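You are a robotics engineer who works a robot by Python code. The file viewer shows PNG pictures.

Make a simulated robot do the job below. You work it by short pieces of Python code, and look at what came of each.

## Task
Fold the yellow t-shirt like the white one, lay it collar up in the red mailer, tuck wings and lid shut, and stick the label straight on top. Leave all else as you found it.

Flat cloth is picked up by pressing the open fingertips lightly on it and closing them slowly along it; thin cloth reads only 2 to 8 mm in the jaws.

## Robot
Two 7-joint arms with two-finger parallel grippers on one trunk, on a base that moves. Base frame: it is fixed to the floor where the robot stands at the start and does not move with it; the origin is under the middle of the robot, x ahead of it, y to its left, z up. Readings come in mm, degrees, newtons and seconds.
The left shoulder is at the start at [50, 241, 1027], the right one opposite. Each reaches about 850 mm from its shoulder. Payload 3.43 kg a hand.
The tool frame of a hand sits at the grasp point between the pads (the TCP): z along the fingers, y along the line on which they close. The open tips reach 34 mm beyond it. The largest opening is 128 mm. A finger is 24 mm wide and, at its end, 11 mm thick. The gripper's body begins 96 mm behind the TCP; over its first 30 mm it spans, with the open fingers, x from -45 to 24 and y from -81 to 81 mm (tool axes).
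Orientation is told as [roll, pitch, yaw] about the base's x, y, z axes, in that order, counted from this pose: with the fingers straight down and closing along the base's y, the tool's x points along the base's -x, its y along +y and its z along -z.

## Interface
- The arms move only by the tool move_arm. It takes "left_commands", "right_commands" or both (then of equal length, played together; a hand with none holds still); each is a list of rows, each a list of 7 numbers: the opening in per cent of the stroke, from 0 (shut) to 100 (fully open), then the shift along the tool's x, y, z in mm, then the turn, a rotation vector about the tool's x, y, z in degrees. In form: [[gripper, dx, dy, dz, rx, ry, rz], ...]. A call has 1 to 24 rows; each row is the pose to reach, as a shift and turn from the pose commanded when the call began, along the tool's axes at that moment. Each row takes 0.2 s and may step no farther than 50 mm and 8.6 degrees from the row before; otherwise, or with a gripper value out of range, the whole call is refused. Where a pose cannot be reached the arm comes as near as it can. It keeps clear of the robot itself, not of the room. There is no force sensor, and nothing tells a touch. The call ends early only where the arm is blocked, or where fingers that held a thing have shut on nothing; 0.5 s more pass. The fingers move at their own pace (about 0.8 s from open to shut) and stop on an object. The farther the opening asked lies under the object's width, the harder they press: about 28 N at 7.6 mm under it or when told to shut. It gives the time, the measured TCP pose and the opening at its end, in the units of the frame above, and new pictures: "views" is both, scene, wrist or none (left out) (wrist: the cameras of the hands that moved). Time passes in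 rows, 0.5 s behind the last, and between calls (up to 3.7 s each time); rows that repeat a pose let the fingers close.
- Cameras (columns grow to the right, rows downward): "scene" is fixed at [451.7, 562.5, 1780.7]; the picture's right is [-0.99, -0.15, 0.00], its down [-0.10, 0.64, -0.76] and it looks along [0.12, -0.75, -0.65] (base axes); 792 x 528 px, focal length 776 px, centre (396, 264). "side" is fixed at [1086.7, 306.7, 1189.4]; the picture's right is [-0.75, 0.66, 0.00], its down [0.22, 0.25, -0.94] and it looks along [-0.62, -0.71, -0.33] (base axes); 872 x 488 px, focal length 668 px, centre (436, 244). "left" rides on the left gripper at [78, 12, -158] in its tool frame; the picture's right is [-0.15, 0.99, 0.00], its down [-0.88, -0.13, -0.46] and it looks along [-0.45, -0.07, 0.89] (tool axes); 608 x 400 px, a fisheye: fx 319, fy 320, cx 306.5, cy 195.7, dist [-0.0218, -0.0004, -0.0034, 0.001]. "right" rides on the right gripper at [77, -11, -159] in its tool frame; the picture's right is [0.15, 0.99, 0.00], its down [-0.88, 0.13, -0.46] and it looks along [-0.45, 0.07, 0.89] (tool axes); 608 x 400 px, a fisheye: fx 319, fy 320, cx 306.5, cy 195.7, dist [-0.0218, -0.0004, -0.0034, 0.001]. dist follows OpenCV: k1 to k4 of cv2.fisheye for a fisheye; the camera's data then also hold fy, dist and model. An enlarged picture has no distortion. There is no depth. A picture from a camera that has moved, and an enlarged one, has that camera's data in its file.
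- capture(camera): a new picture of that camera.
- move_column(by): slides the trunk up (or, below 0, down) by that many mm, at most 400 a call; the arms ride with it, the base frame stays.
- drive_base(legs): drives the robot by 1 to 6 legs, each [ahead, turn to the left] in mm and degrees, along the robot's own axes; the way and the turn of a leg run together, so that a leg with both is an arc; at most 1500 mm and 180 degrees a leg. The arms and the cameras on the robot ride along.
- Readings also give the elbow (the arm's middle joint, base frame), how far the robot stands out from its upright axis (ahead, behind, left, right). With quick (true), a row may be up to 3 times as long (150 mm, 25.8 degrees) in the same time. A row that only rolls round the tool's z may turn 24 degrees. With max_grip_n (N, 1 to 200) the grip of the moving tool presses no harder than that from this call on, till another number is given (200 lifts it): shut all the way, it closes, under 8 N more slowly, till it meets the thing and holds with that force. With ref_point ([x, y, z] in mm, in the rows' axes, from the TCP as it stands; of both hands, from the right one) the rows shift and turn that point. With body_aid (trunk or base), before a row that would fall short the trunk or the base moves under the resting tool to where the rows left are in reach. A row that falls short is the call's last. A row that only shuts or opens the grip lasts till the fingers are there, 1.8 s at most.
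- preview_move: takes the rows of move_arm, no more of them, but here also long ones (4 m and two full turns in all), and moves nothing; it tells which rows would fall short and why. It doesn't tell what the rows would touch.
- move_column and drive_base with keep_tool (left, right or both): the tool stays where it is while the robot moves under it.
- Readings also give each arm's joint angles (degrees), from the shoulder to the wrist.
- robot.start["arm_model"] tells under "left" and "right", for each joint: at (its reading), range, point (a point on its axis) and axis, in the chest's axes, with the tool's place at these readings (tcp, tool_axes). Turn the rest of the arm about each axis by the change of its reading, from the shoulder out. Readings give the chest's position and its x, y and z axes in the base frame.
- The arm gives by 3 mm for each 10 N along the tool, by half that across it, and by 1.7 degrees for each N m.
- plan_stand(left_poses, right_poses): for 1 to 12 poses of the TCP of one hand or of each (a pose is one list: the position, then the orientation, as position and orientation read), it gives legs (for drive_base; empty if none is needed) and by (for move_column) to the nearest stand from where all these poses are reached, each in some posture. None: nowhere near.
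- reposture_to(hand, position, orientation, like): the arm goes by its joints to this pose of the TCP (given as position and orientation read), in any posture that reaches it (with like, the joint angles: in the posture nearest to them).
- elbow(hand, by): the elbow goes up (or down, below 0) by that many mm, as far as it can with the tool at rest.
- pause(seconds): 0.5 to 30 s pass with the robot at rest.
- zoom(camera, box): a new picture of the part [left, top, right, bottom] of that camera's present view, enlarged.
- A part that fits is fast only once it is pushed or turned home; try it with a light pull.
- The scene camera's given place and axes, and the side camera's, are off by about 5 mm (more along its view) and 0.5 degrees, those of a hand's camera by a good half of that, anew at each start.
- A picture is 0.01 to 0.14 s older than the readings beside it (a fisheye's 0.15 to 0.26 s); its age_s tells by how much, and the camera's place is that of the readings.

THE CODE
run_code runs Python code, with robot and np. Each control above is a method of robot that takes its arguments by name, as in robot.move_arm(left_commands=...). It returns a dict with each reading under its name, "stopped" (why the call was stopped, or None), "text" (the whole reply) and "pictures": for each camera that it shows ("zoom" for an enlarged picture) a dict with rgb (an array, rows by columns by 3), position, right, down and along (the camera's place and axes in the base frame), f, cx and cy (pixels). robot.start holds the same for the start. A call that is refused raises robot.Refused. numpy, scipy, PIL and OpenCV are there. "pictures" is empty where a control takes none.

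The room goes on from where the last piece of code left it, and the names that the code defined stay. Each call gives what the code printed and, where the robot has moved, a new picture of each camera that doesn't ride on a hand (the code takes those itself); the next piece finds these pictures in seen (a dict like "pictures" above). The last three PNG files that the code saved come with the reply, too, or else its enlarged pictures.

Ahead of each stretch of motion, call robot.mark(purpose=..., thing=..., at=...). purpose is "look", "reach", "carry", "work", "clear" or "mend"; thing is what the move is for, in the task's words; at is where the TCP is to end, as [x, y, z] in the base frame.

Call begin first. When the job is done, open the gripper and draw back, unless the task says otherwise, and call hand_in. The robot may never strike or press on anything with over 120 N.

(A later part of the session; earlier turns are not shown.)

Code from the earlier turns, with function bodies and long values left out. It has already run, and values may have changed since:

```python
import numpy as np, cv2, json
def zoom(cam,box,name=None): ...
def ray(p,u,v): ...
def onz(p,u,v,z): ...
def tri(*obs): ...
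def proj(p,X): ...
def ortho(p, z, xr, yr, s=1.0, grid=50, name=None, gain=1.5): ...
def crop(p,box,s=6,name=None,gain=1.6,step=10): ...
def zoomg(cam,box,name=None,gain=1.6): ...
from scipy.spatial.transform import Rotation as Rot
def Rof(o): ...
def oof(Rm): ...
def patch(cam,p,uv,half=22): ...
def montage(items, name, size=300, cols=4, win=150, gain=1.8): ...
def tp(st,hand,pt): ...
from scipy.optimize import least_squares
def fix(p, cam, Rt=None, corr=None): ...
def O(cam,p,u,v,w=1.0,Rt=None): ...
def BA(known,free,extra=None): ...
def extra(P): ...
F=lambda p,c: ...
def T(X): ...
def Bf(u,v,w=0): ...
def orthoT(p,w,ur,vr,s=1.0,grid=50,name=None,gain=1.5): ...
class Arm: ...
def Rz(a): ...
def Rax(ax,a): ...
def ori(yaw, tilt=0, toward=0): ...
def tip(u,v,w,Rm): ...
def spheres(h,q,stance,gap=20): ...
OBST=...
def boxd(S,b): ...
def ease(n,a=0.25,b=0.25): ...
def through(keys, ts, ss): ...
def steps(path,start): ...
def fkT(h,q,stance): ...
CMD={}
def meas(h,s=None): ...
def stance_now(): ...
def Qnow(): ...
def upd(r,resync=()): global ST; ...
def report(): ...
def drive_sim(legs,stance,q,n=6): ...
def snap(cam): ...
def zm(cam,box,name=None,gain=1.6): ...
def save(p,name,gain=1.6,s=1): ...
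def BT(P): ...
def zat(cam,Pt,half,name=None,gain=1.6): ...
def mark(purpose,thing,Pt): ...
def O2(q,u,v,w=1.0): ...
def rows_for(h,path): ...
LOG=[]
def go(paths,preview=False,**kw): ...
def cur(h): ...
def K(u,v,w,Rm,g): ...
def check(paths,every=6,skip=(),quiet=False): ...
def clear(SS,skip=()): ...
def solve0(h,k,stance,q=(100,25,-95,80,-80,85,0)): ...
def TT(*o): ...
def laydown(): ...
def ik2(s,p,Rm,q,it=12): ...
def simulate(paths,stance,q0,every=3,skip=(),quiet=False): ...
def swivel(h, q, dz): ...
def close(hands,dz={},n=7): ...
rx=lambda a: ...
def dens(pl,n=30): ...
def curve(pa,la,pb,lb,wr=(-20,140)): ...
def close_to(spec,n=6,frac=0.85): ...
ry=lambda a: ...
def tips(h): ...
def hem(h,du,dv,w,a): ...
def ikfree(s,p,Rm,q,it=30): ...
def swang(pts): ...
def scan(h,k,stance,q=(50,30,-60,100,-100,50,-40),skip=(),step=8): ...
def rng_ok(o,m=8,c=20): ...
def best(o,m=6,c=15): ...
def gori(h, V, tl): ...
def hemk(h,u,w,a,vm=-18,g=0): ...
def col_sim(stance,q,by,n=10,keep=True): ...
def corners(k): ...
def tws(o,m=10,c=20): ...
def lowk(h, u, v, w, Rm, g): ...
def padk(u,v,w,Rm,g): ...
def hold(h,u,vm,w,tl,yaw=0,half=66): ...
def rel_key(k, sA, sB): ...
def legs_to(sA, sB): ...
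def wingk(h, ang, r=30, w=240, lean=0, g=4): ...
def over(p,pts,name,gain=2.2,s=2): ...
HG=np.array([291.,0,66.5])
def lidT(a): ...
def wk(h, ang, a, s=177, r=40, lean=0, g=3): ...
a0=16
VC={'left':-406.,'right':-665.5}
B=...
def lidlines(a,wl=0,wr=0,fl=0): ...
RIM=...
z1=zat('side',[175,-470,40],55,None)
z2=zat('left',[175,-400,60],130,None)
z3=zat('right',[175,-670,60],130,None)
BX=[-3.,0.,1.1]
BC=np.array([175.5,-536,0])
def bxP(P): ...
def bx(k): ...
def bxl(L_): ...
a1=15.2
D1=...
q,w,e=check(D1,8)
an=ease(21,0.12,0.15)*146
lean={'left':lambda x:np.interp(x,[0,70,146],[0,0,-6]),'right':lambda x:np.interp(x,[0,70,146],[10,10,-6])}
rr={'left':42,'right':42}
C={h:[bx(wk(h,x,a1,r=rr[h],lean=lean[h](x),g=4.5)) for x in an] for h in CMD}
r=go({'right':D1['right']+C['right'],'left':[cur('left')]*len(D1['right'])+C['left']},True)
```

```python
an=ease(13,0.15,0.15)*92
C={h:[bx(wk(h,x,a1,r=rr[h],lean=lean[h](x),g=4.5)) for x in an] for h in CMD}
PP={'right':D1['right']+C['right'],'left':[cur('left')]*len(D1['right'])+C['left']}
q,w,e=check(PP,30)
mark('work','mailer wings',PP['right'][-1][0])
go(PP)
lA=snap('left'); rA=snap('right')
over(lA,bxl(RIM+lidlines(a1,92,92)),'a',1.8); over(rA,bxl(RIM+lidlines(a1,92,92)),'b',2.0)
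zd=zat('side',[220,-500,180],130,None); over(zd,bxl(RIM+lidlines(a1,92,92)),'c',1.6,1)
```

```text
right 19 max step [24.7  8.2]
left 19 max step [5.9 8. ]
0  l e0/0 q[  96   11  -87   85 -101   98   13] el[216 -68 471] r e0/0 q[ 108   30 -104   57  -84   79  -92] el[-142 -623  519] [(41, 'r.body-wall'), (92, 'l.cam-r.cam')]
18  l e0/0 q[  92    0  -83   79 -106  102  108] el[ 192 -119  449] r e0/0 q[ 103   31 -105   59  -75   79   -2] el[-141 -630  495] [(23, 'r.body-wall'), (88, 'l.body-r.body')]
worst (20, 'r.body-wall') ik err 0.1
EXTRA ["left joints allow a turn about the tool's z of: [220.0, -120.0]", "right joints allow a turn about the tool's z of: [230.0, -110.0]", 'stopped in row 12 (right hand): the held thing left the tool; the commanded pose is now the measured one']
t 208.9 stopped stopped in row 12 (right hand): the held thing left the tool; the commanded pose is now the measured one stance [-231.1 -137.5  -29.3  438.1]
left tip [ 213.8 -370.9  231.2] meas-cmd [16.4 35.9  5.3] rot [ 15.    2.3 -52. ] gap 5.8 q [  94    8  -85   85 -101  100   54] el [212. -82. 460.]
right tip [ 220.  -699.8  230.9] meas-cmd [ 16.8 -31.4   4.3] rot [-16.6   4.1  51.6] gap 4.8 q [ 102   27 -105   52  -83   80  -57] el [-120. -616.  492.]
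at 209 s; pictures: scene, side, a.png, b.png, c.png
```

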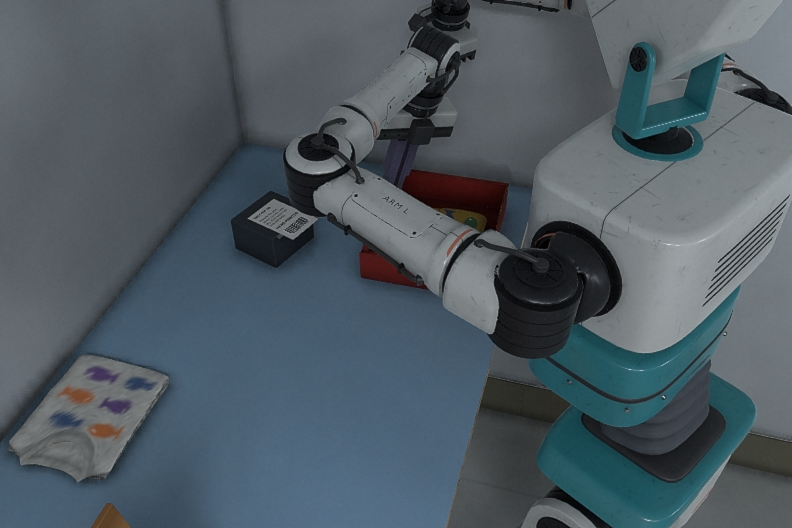

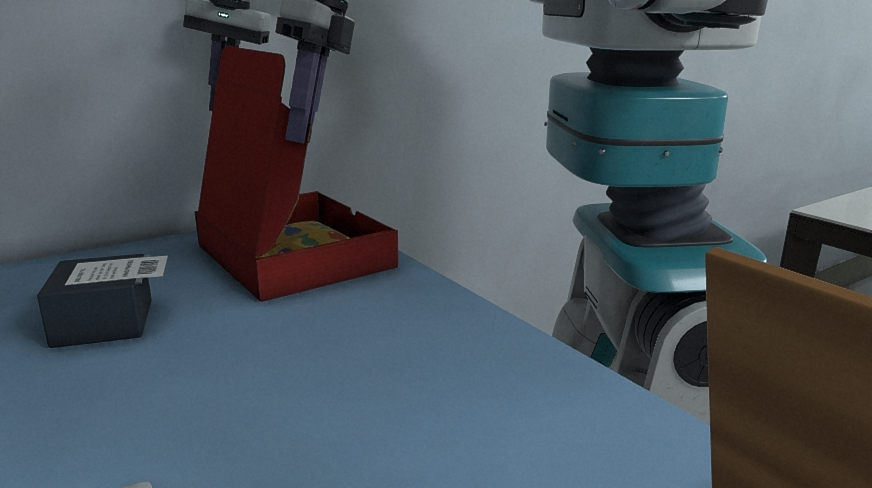

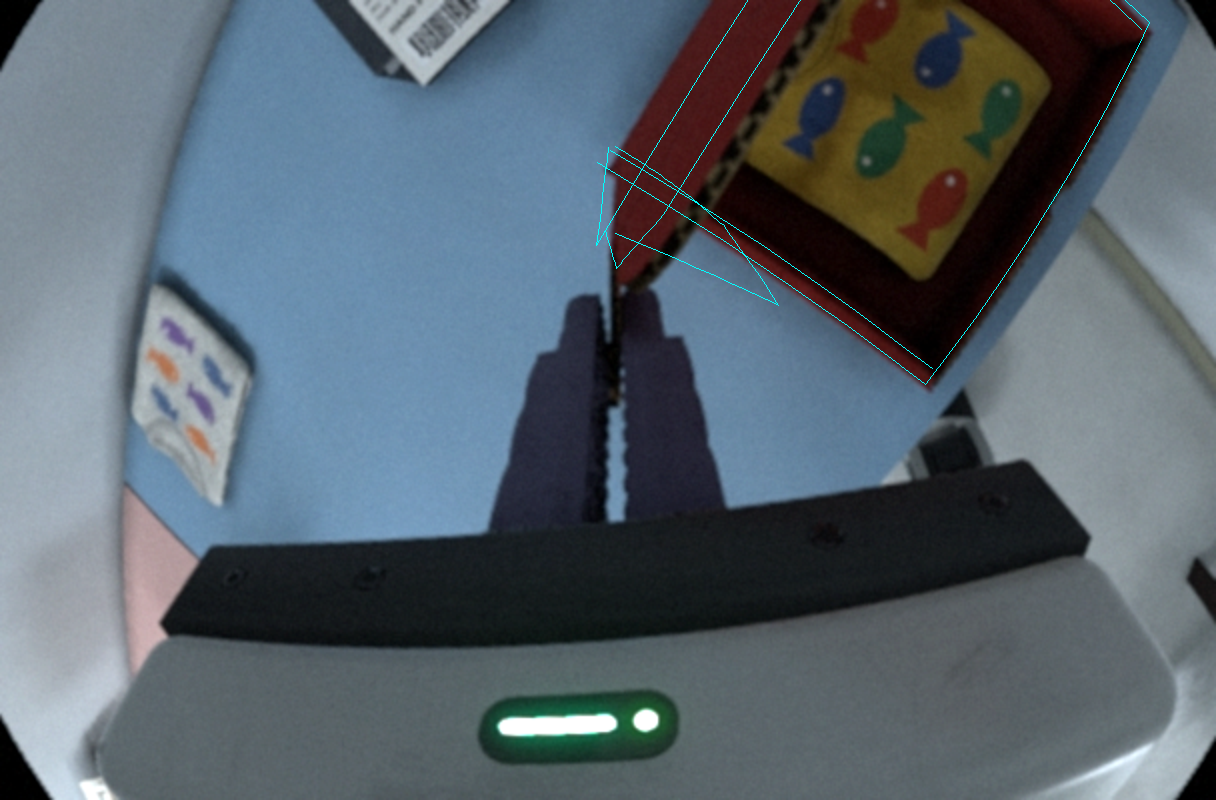

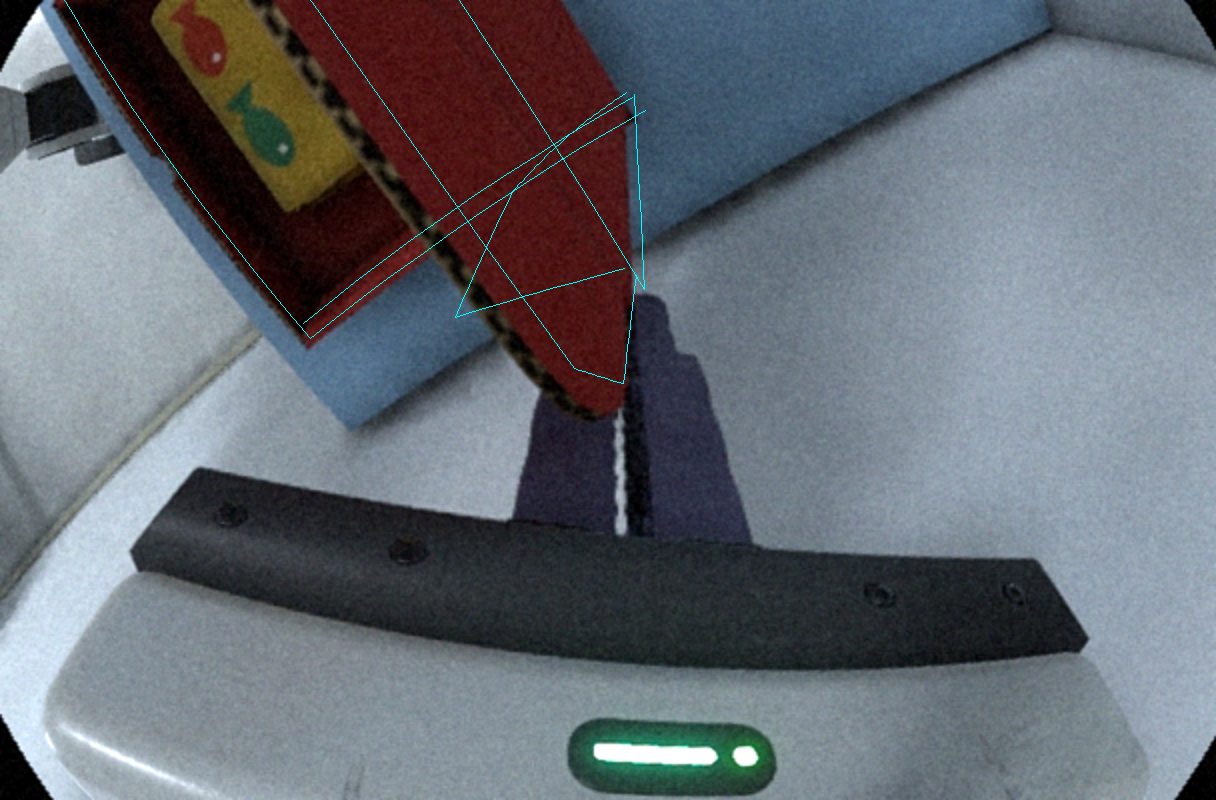

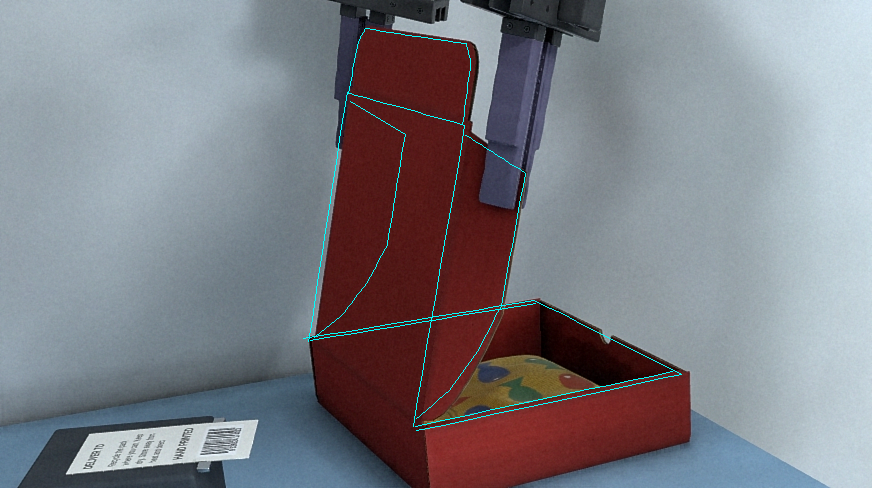

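```python
for h in CMD: CMD[h]=meas(h)
print(LOG[-1])
def fitbox(obs,x0=None):
    # obs: (pic,(col,row),model point in the unmoved box frame)
    def res(x):
        out=[]
        for p,uv,P in obs:
            X=BC+Rz(x[2])@(np.array(P,float)-BC)+[x[0],x[1],0]; Xb=BT(X)
            d=(proj(p,Xb)[0]-np.array(uv))*np.linalg.norm(Xb-p['position'])/p['f']; out+=list(d)
        return out
    s=least_squares(res,x0 or BX); print('fit',np.round(s.x,2),'res mm',np.round(s.fun,1)); return list(s.x)
FL,FR,BL_,BR_=(58.5,-391.5,67),(58.5,-681,67),(292,-391.5,67),(292,-681,67)
h2=lambda u,v:(u/2-0.5,v/2-0.5)
BX=fitbox([(lA,h2(931,389),FL),(rA,h2(307,348),FR),(zd,(690,372),FL),(zd,(425,430),BL_),(zd,(309,340),BR_),(zd,(540,297),FR)])
for h in CMD:
    p,Rm=meas(h); print(h,np.round(p+34*Rm[:,2],1))
def fit_hand(h):
    p,Rm=meas(h); t=p+34*Rm[:,2]
    def res(x):
        k=bx(wk(h,x[0],x[1],s=x[2],r=x[3],lean=x[4])); return np.r_[k[0]+34*k[1][:,2]-t,0.6*np.degrees(Rot.from_matrix(k[1].T@Rm).as_rotvec())]
    s=least_squares(res,[40,15,177,42,0]); print(h,'ang,a,s,r,lean',np.round(s.x,1),np.round(s.fun,1)); return s.x
xl=fit_hand('left'); xr=fit_hand('right')
LN=bxl(RIM+lidlines(14.5,36,34))
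over(lA,LN,'a',1.8); over(rA,LN,'b',2.0); over(zd,LN,'c',1.6,1)
```

```text
t: 208.9
left_position: [626.6, -483.8, 1042.6]
left_orientation: [-12.0, 8.9, 120.6]
left_finger_gap: 5.8
left_joint angles: [93.8, 8.1, -85.0, 85.3, -101.0, 100.4, 53.8]
left_elbow: [671.0, -198.0, 1239.0]
right_position: [593.8, -806.1, 1042.6]
right_orientation: [12.3, -0.7, -135.4]
right_finger_gap: 4.8
right_joint angles: [102.1, 26.7, -104.7, 52.3, -83.1, 79.5, -56.6]
right_elbow: [272.0, -684.0, 1271.0]
left joints allow a turn about the tool's z of: [220.0, -120.0]
right joints allow a turn about the tool's z of: [230.0, -110.0]
trunk travel left (down, up): [-388.0, 13.0]
robot x, y, heading: [222.5, -196.3, -36.7]
stands out: [710.0, 280.0, 320.0, 430.0]
chest position: [224.6, -195.3, 1216.6]
chest axes: [[0.801, -0.5986, 0.0], [0.5986, 0.801, -0.0001], [0.0, 0.0001, 1.0]]
stopped in row 12 (right hand): the held thing left the tool; the commanded pose is now the measured one
fit [-8.9 -0.1  1.2] res mm [ 1.7  1.5 -1.3 -1.5 -1.6  0.1 -0.1 -0.8  0.3 -3.1 -1.5  2. ]
left [ 213.8 -370.9  231.2]
right [ 220.  -699.8  230.9]
left ang,a,s,r,lean [ 37.4  13.1 175.1  42.8  -1. ] [-0.1 -0.1 -0.   1.  -0.  -0.2]
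right ang,a,s,r,lean [ 37.5  13.1 175.   44.3   8.9] [-0.2  0.1 -0.  -1.2 -0.   0.5]
at 209 s; pictures: a.png, b.png, c.png
```

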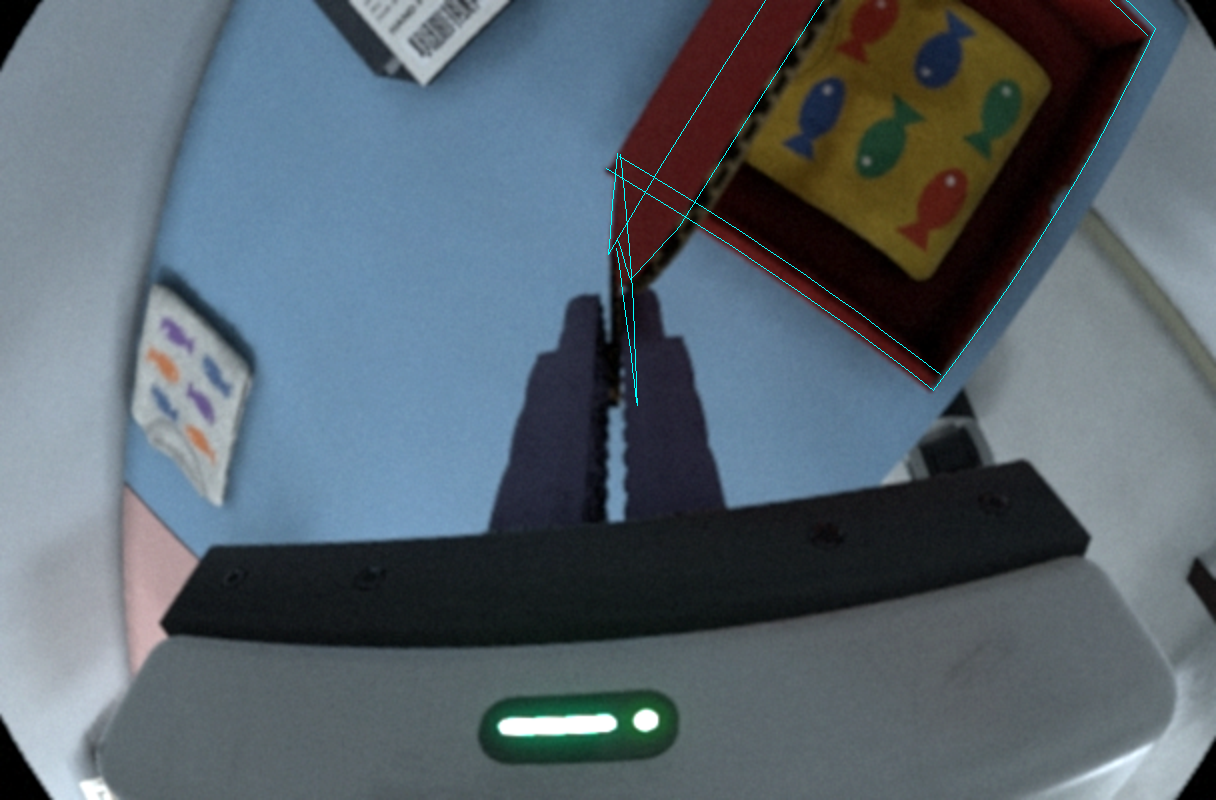

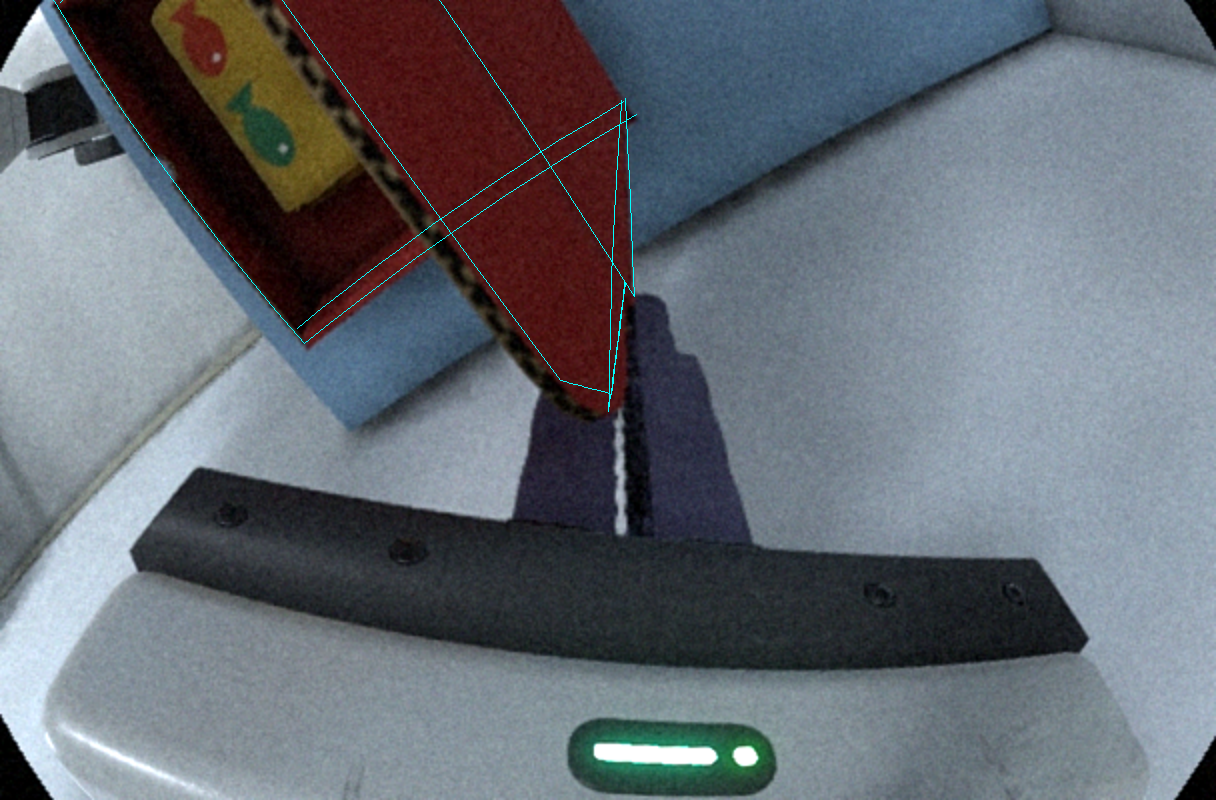

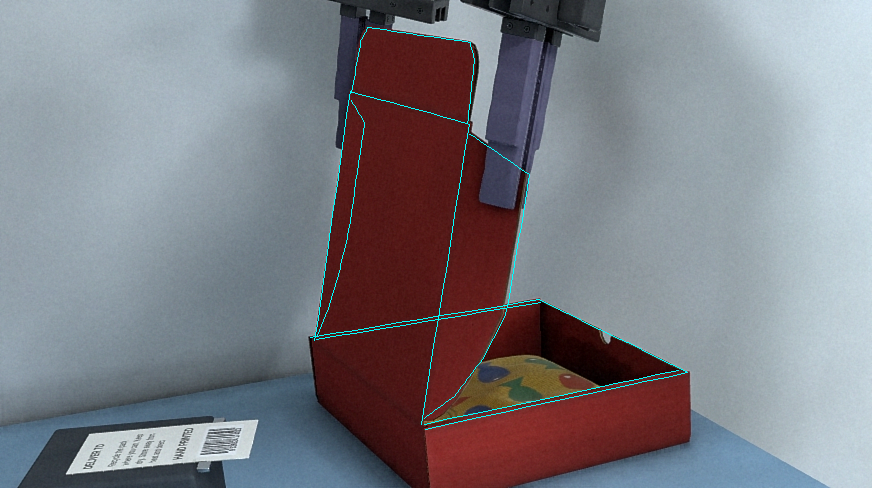

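```python
def wk2(h,ang,a,lag=8,s=176,r=42,lean=0,g=4.5):
    sg=1 if h=='left' else -1
    d=Rz(sg*(ang-lag))@np.array([0,sg*r,0])
    return bx(lidT(a)(K(291+d[0],VC[h]+d[1],66.5+s,Rz(sg*ang)@ori(sg*90,lean,sg*90),g)))
BX=[-8.3,0,1.2]; a1=14.8
lean={'left':lambda x:0,'right':lambda x:np.interp(x,[0,75,130],[10,10,0])}
rr={'left':40.5,'right':42}
for h in CMD:
    k=wk2(h,37.5,a1,r=rr[h],lean=lean[h](37.5)); print(h,np.round(k[0]-CMD[h][0],1),np.round(np.degrees(Rot.from_matrix(k[1].T@CMD[h][1]).as_rotvec()),1))
an=37.5+ease(16,0.12,0.18)*(148-37.5)
C={h:[wk2(h,x,a1,r=rr[h],lean=lean[h](x)) for x in an] for h in CMD}
q,w,e=check(C,5)
r=go(C,True)
if 'every row' in r['text'] and w[0]>12:
    mark('work','mailer wings',C['right'][-1][0])
    r=go(C)
    if r['stopped']:
        for h in CMD: CMD[h]=meas(h)
    lA=snap('left'); rA=snap('right')
    LN=bxl(RIM+lidlines(a1,140,140))
    over(lA,LN,'a',1.8); over(rA,LN,'b',2.0)
    zd=zat('side',[220,-500,180],130,None); over(zd,LN,'c',1.6,1)
```

```text
left [1.2 1.3 0.3] [ 0.2 -0.1 -0.3]
right [ 1.5 -1.3  0.6] [-0.6  0.   0.5]
left 16 max step [5.5 7.8]
right 16 max step [5.8 7.9]
0  l e0/0 q[  94    8  -85   86 -101  100   57] el[212 -81 460] r e0/0 q[ 102   26 -105   50  -82   81  -55] el[-116 -612  492] [(28, 'r.body-wall'), (109, 'l.cam-r.cam')]
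5  l e0/0 q[  92    4  -83   82 -103  102   96] el[ 201 -104  450] r e0/0 q[ 102   27 -104   51  -77   84  -19] el[-120 -616  491] [(15, 'r.body-wall'), (115, 'l.body-r.body')]
10  l e0/0 q[  90   -2  -81   74 -107  102  131] el[ 186 -129  443] r e0/0 q[ 103   35 -104   66  -76   75   27] el[-158 -640  494] [(39, 'r.body-wall'), (77, 'l.body-r.body')]
15  l e0/0 q[  90   -5  -79   66 -109  103  157] el[ 175 -143  441] r e0/0 q[ 105   34 -106   70  -77   72   61] el[-156 -637  501] [(48, 'r.cam-wall'), (78, 'l.body-r.body')]
worst (15, 'r.body-wall') ik err 0.1
preview: every row is in reach
EXTRA ["left joints allow a turn about the tool's z of: [250.0, -100.0]", "right joints allow a turn about the tool's z of: [210.0, -130.0]", 'stopped in row 4 (right hand): the held thing left the tool; the commanded pose is now the measured one']
t 210.0 stopped stopped in row 4 (right hand): the held thing left the tool; the commanded pose is now the measured one stance [-231.3 -137.3  -29.3  438.2]
left tip [ 203.9 -380.   229.2] meas-cmd [-6.6 56.2 -0.8] rot [ 22.5   0.4 -85.7] gap 6.6 q [  93    6  -84   84 -102  101   76] el [207. -92. 456.]
right tip [ 209.  -691.5  228.8] meas-cmd [  0.4 -55.9  -0.1] rot [-20.2  10.5  86.1] gap 5.8 q [ 102   25 -104   49  -80   83  -38] el [-115. -612.  492.]
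at 210 s; pictures: scene, side, a.png, b.png, c.png
```

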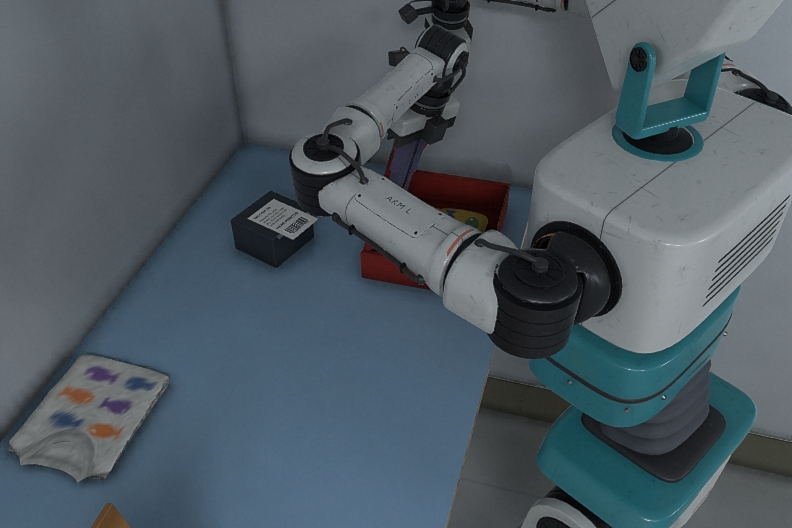

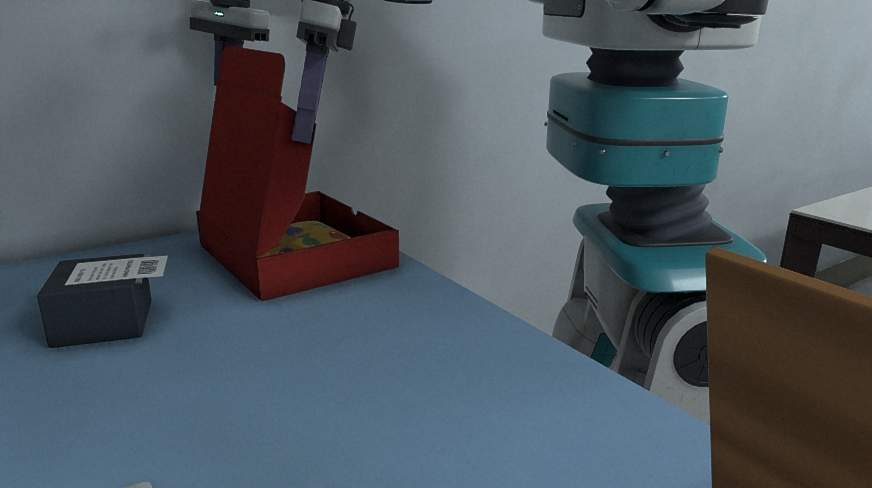

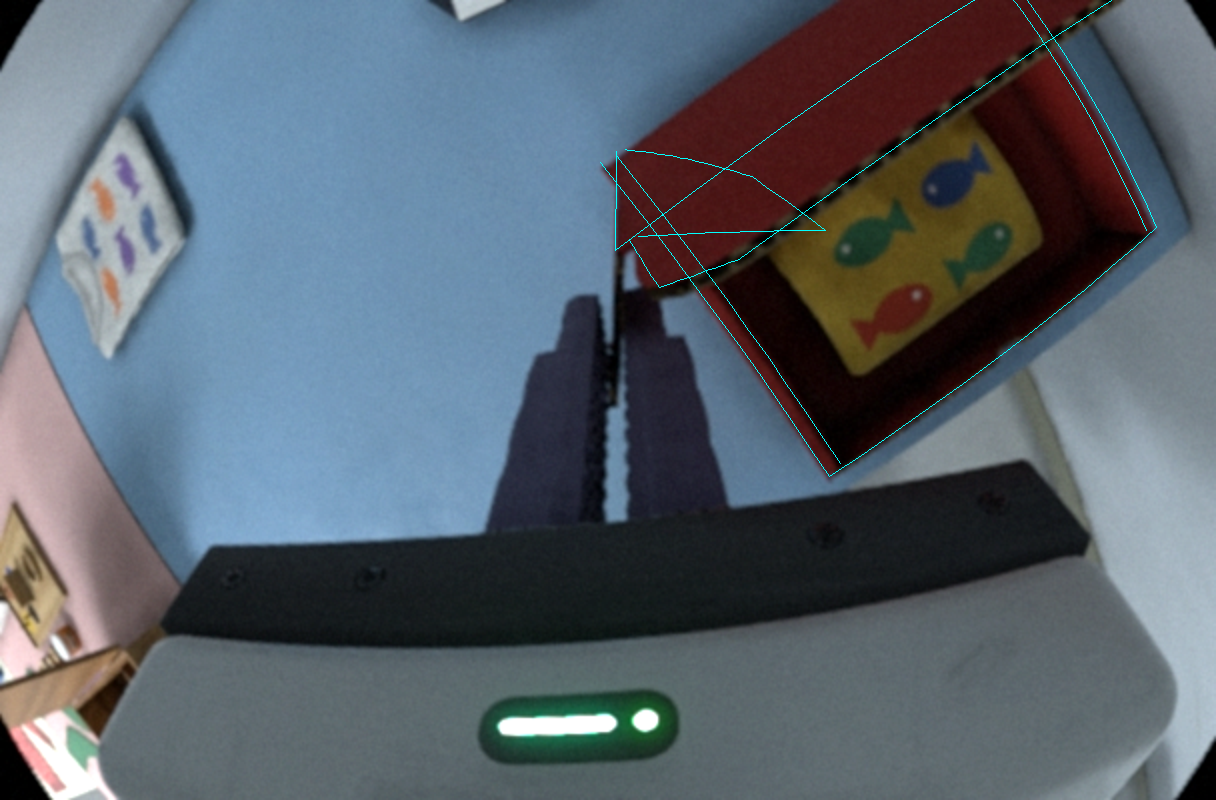

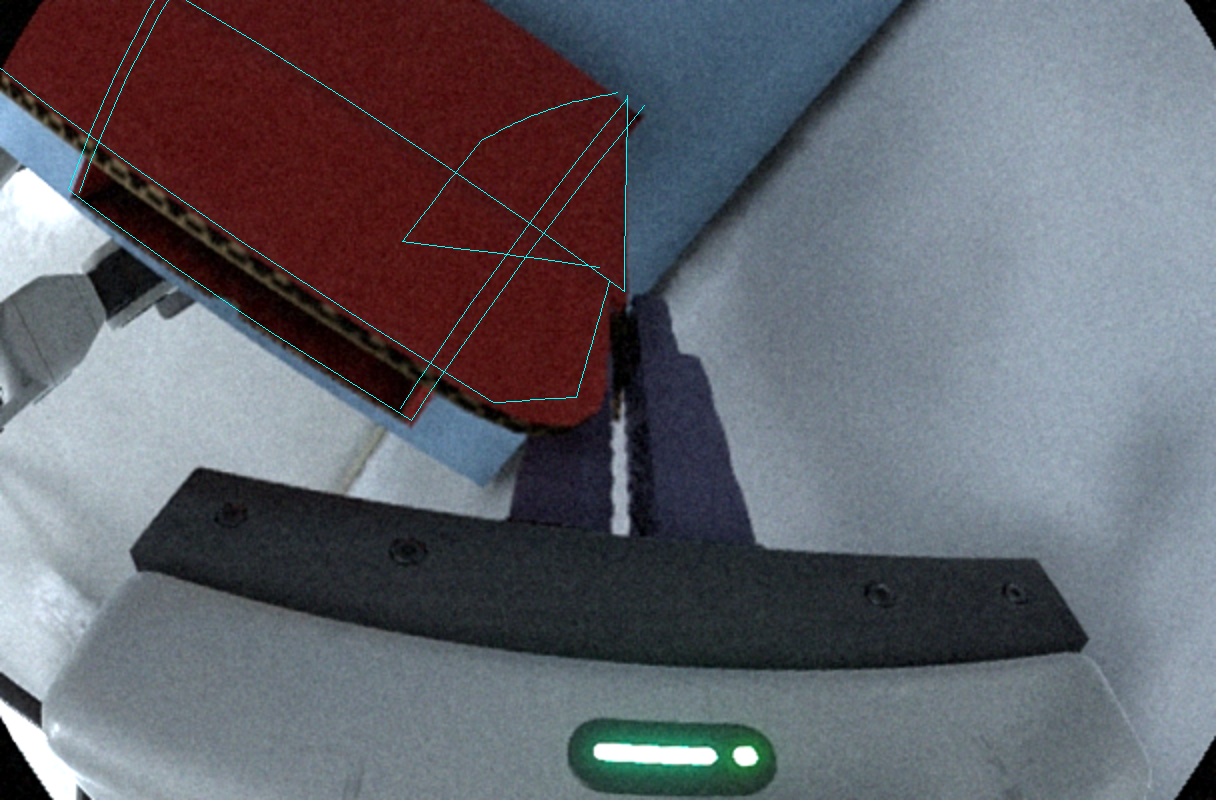

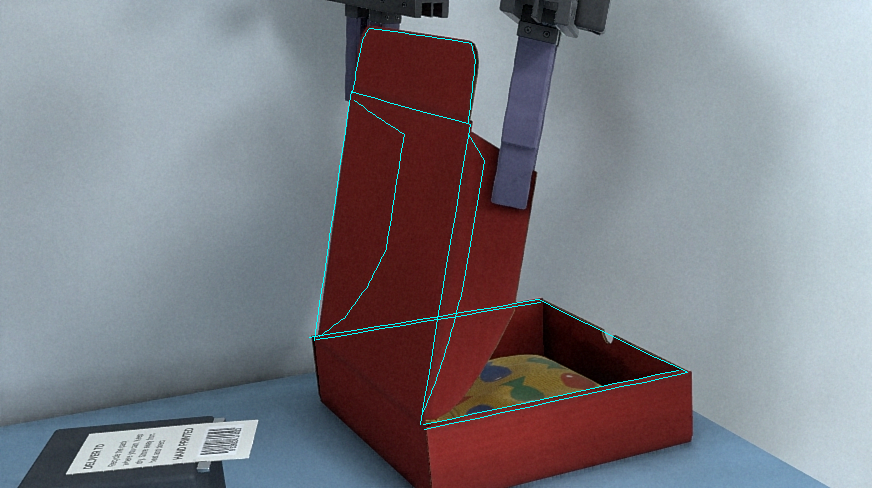

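```python
BX=fitbox([(lA,h2(830,479),FL),(lA,h2(1155,230),FR),(rA,h2(411,426),FR),(zd,(692,372),FL),(zd,(427,430),BL_),(zd,(312,339),BR_),(zd,(543,297),FR)])
a1=14.6
def hang(h):
    p,Rm=CMD[h]
    s=least_squares(lambda x:np.degrees(Rot.from_matrix(wk2(h,x[0],a1,lean=lean[h](x[0]))[1].T@Rm).as_rotvec()),[60]); return s.x[0]
an0={h:hang(h) for h in CMD}; print(an0)
C={}
for h in CMD:
    k=wk2(h,an0[h],a1,lag=9,r=rr[h],lean=lean[h](an0[h])); off=CMD[h][0]-k[0]; print(h,'offset',np.round(off,1))
    e_=ease(14,0.15,0.2); an=an0[h]+e_*(144-an0[h])
    C[h]=[]
    for x,t in zip(an,e_):
        k=wk2(h,x,a1,lag=np.interp(t,[0,0.2],[9,4]),r=rr[h],lean=lean[h](x),g=1.2); C[h].append((k[0]+off*(1-t),k[1],k[2]))
q,w,e=check(C,7)
r=go(C,True)
if 'every row' in r['text'] and w[0]>10:
    mark('work','mailer wings',C['right'][-1][0])
    r=go(C,max_grip_n=14)
    if r['stopped']:
        for h in CMD: CMD[h]=meas(h)
    lA=snap('left'); rA=snap('right')
    LN=bxl(RIM+lidlines(a1,140,140))
    over(lA,LN,'a',1.8); over(rA,LN,'b',2.0)
    zd=zat('side',[220,-500,180],130,None); over(zd,LN,'c',1.6,1)
```

```text
fit [-10.8   0.9   1.2] res mm [-0.3  1.4  2.5  1.1 -1.1 -1.5 -1.1  0.1  0.5 -0.9 -0.2 -2.2 -2.2  2. ]
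{'left': np.float64(59.443814296049815), 'right': np.float64(59.40548587693411)}
left offset [ 1.4 -1.5  0.3]
right offset [ 1.2 -1.   0.2]
left 14 max step [6.3 7. ]
right 14 max step [6.  7.1]
0  l e0/0 q[  93    6  -84   84 -102  101   79] el[206 -93 455] r e0/0 q[ 102   25 -104   49  -80   84  -35] el[-115 -612  491] [(18, 'r.body-wall'), (137, 'l.body-r.body')]
7  l e0/0 q[  91   -1  -82   75 -106  102  124] el[ 187 -126  445] r e0/0 q[ 103   34 -104   64  -76   78   18] el[-152 -637  493] [(33, 'r.body-wall'), (77, 'l.body-r.body')]
13  l e0/0 q[  90   -5  -79   67 -109  102  153] el[ 176 -142  442] r e0/0 q[ 105   34 -106   70  -77   73   58] el[-157 -638  500] [(53, 'r.cam-wall'), (72, 'l.body-r.body')]
worst (17, 'r.body-wall') ik err 0.1
preview: every row is in reach
EXTRA ["left joints allow a turn about the tool's z of: [320.0, -20.0]", "right joints allow a turn about the tool's z of: [120.0, -230.0]"]
t 213.3 stopped None stance [-231.2 -137.4  -29.3  437.2]
left tip [ 211.1 -430.1  230.9] meas-cmd [2.4 4.5 0.6] rot [ 0.8 -0.3  0.2] gap 2.4 q [  93   -4  -83   67 -104  101  154] el [ 178. -139.  456.]
right tip [ 209.6 -639.7  229.2] meas-cmd [-2.  -7.8 -0.8] rot [-0.9  0.2  0.5] gap 3.1 q [ 105   35 -106   70  -77   73   56] el [-158. -639.  500.]
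at 213 s; pictures: scene, side, a.png, b.png, c.png
```

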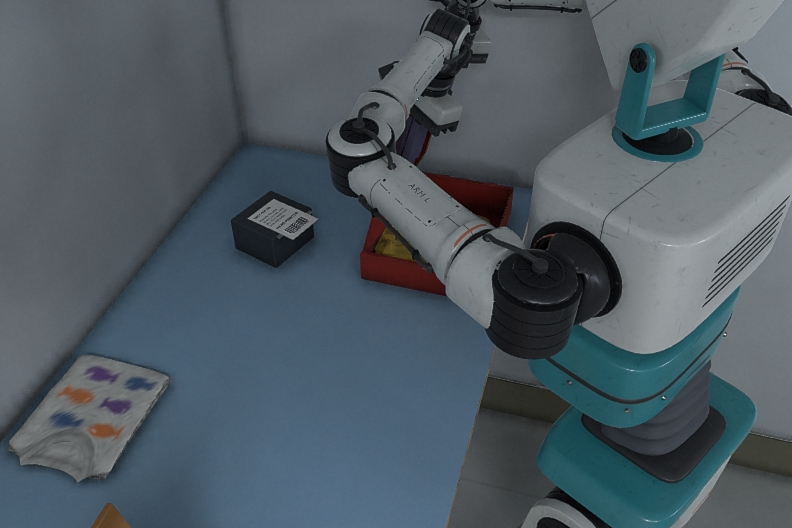

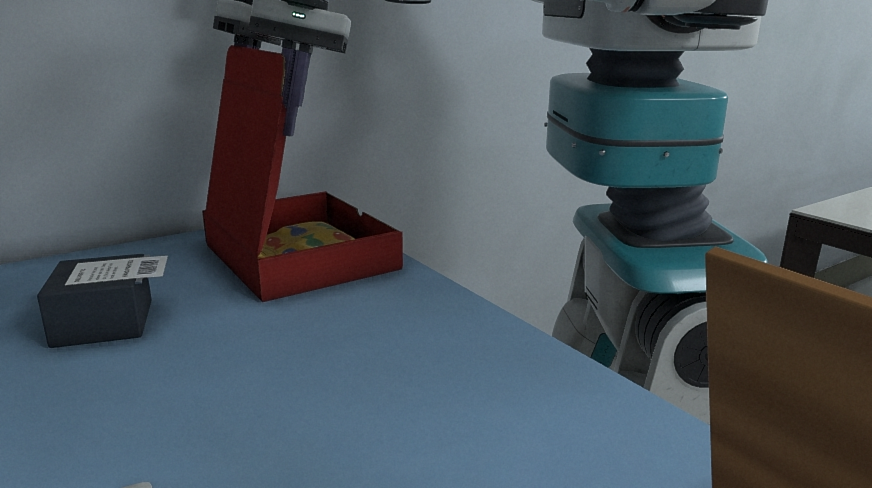

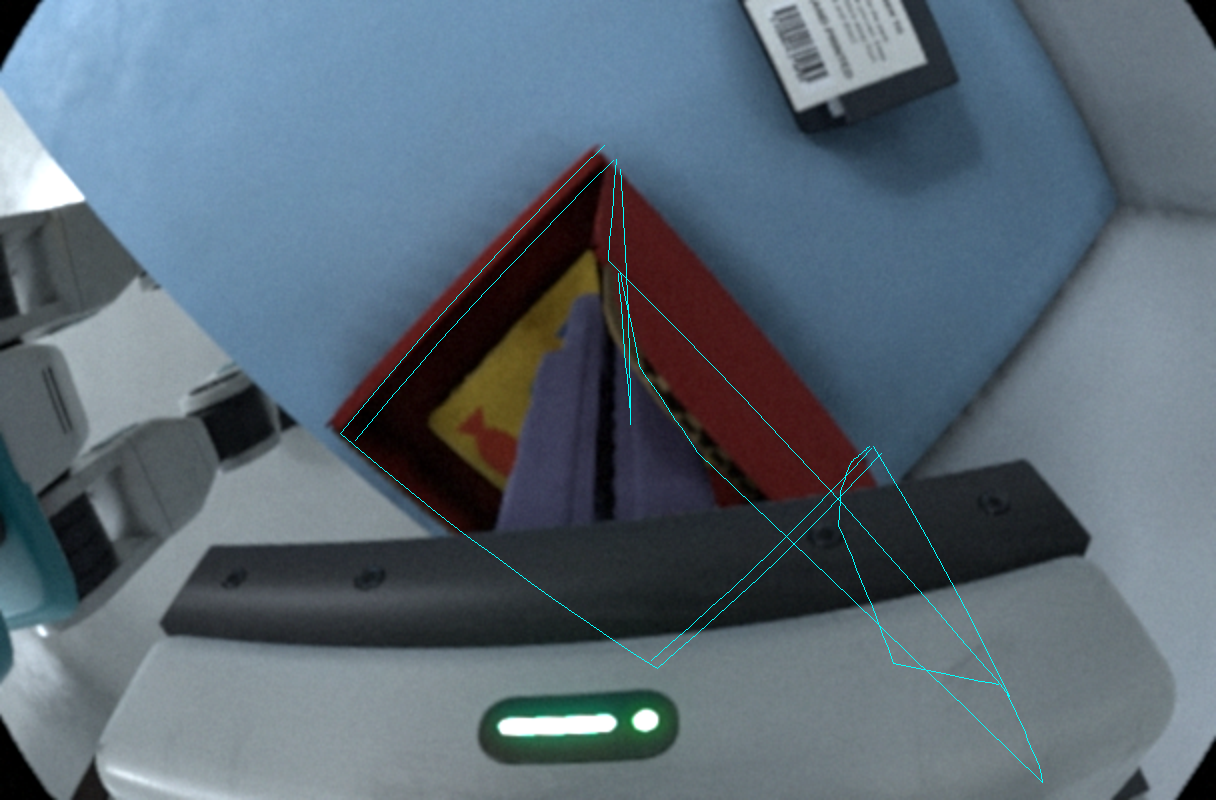

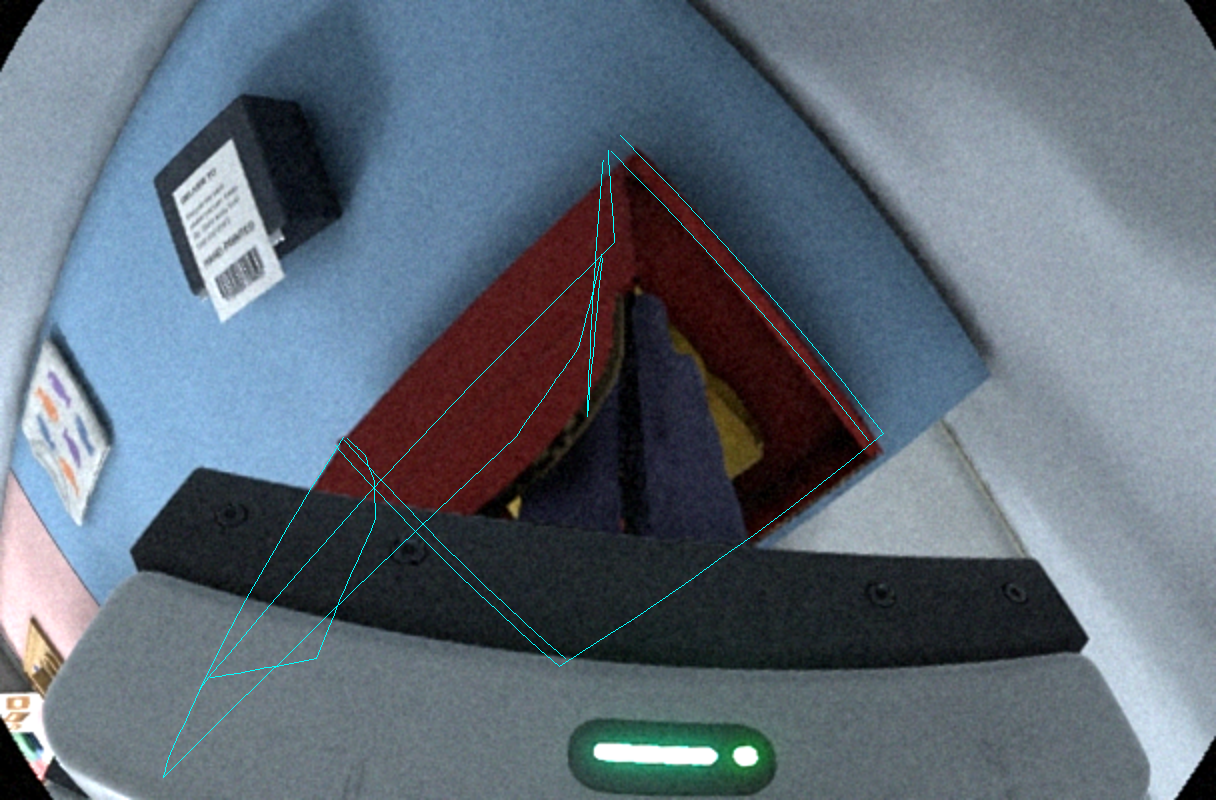

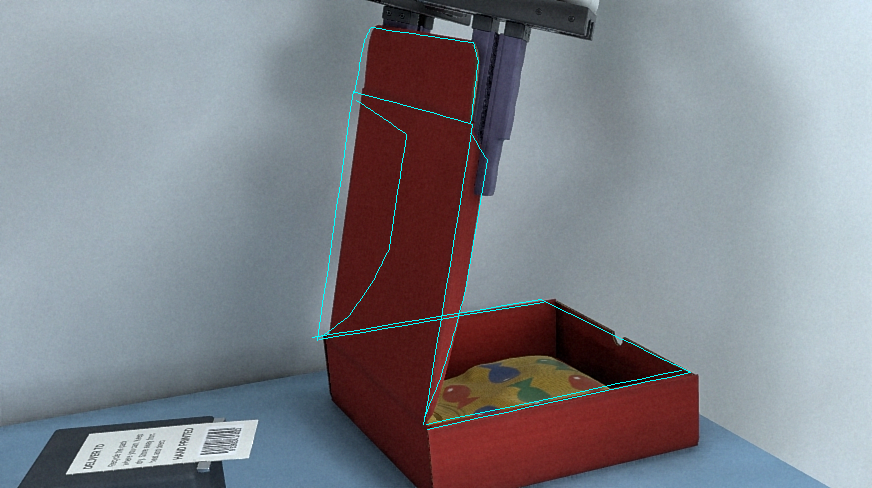

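```python
BX=fitbox([(lA,h2(329,426),FL),(lA,h2(597,146),BL_),(rA,h2(884,453),FR),(rA,h2(637,149),BR_),(zd,(699,376),FL),(zd,(430,430),BL_),(zd,(324,339),BR_),(zd,(554,300),FR)])
M0={h:meas(h) for h in CMD}
for h in CMD:
    p,Rm=M0[h]; t=p+34*Rm[:,2]; sg=1 if h=='left' else -1
    loc=ry(-a1)@(BC+Rz(-BX[2])@(t-BC-[BX[0],BX[1],0])-HG)
    d=np.array([loc[0],loc[1]+HG[1]-VC[h]]); print(h,'r',np.hypot(*d).round(1),'pos angle',np.degrees(np.arctan2(-d[0],sg*d[1])).round(1),'s',loc[2].round(1))
```

```text
fit [-17.2   5.9  -0.6] res mm [-1.2  0.5  1.6 -0.5  0.1  0.6 -2.2  0.5 -1.  -1.4  0.6 -0.9  0.  -3.7  0.1 -0.9]
left r 35.7 pos angle 145.7 s 175.2
right r 28.7 pos angle 135.5 s 173.3
at 213 s; pictures: none, as the robot has not moved
```

```python
VC={'left':-402.5,'right':-669.}
BX0=list(BX); BX1=[-7.,3.,0.]
C={}
for h in CMD:
    BX=BX0; k=wk2(h,143,a1,lag=3,s=174.5,r=37.5,lean=0); off=M0[h][0]-k[0]; print(h,'offset',np.round(off,1))
    C[h]=[]
    for i,t in enumerate(ease(7,0.2,0.25)):
        BX=list(np.array(BX0)*(1-t)+np.array(BX1)*t)
        k=wk2(h,143-38*t,a1,lag=3*(1-t),s=174.5,r=37.5,lean=0,g=1.2 if i<5 else 5.0); C[h].append((k[0]+off*(1-t),k[1],k[2]))
BX=BX1
q,w,e=check(C,7)
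r=go(C,True)
if 'every row' in r['text'] and w[0]>10:
    mark('work','mailer wings',C['right'][-1][0])
    r=go(C)
    if r['stopped']:
        for h in CMD: CMD[h]=meas(h)
    lA=snap('left'); rA=snap('right')
    LN=bxl(RIM+lidlines(a1,105,105))
    over(lA,LN,'a',1.8); over(rA,LN,'b',2.0)
    zd=zat('side',[220,-500,180],130,None); over(zd,LN,'c',1.6,1)
```

```text
left offset [ 3.5 -5.   1.6]
right offset [ 4.3 -4.6 -0.1]
left 7 max step [6.2 6.6]
right 7 max step [9.4 6.8]
0  l e0/0 q[  93   -3  -83   69 -104  100  149] el[ 182 -133  455] r e0/0 q[ 105   35 -106   70  -77   73   54] el[-160 -639  499] [(48, 'r.cam-wall'), (80, 'l.body-r.body')]
6  l e0/0 q[  93    1  -85   76 -102   99  118] el[ 194 -115  458] r e0/0 q[ 103   36 -104   68  -78   74   16] el[-164 -643  492] [(34, 'r.body-wall'), (81, 'l.body-r.body')]
worst (34, 'r.body-wall') ik err 0.0
preview: every row is in reach
EXTRA ["left joints allow a turn about the tool's z of: [290.0, -60.0]", "right joints allow a turn about the tool's z of: [160.0, -180.0]"]
t 215.4 stopped None stance [-231.1 -137.4  -29.3  437.2]
left tip [ 204.4 -409.3  226.4] meas-cmd [-0.5 -0.1  0.2] rot [ 0.1  0.  -0.1] gap 5.6 q [  94    1  -85   76 -102   99  118] el [ 193. -116.  458.]
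right tip [ 204.5 -657.1  225.9] meas-cmd [-0.3 -0.3 -0.3] rot [-0.8  0.2  0.1] gap 2.6 q [ 103   36 -104   68  -79   74   17] el [-163. -643.  492.]
at 215 s; pictures: scene, side, a.png, b.png, c.png
```

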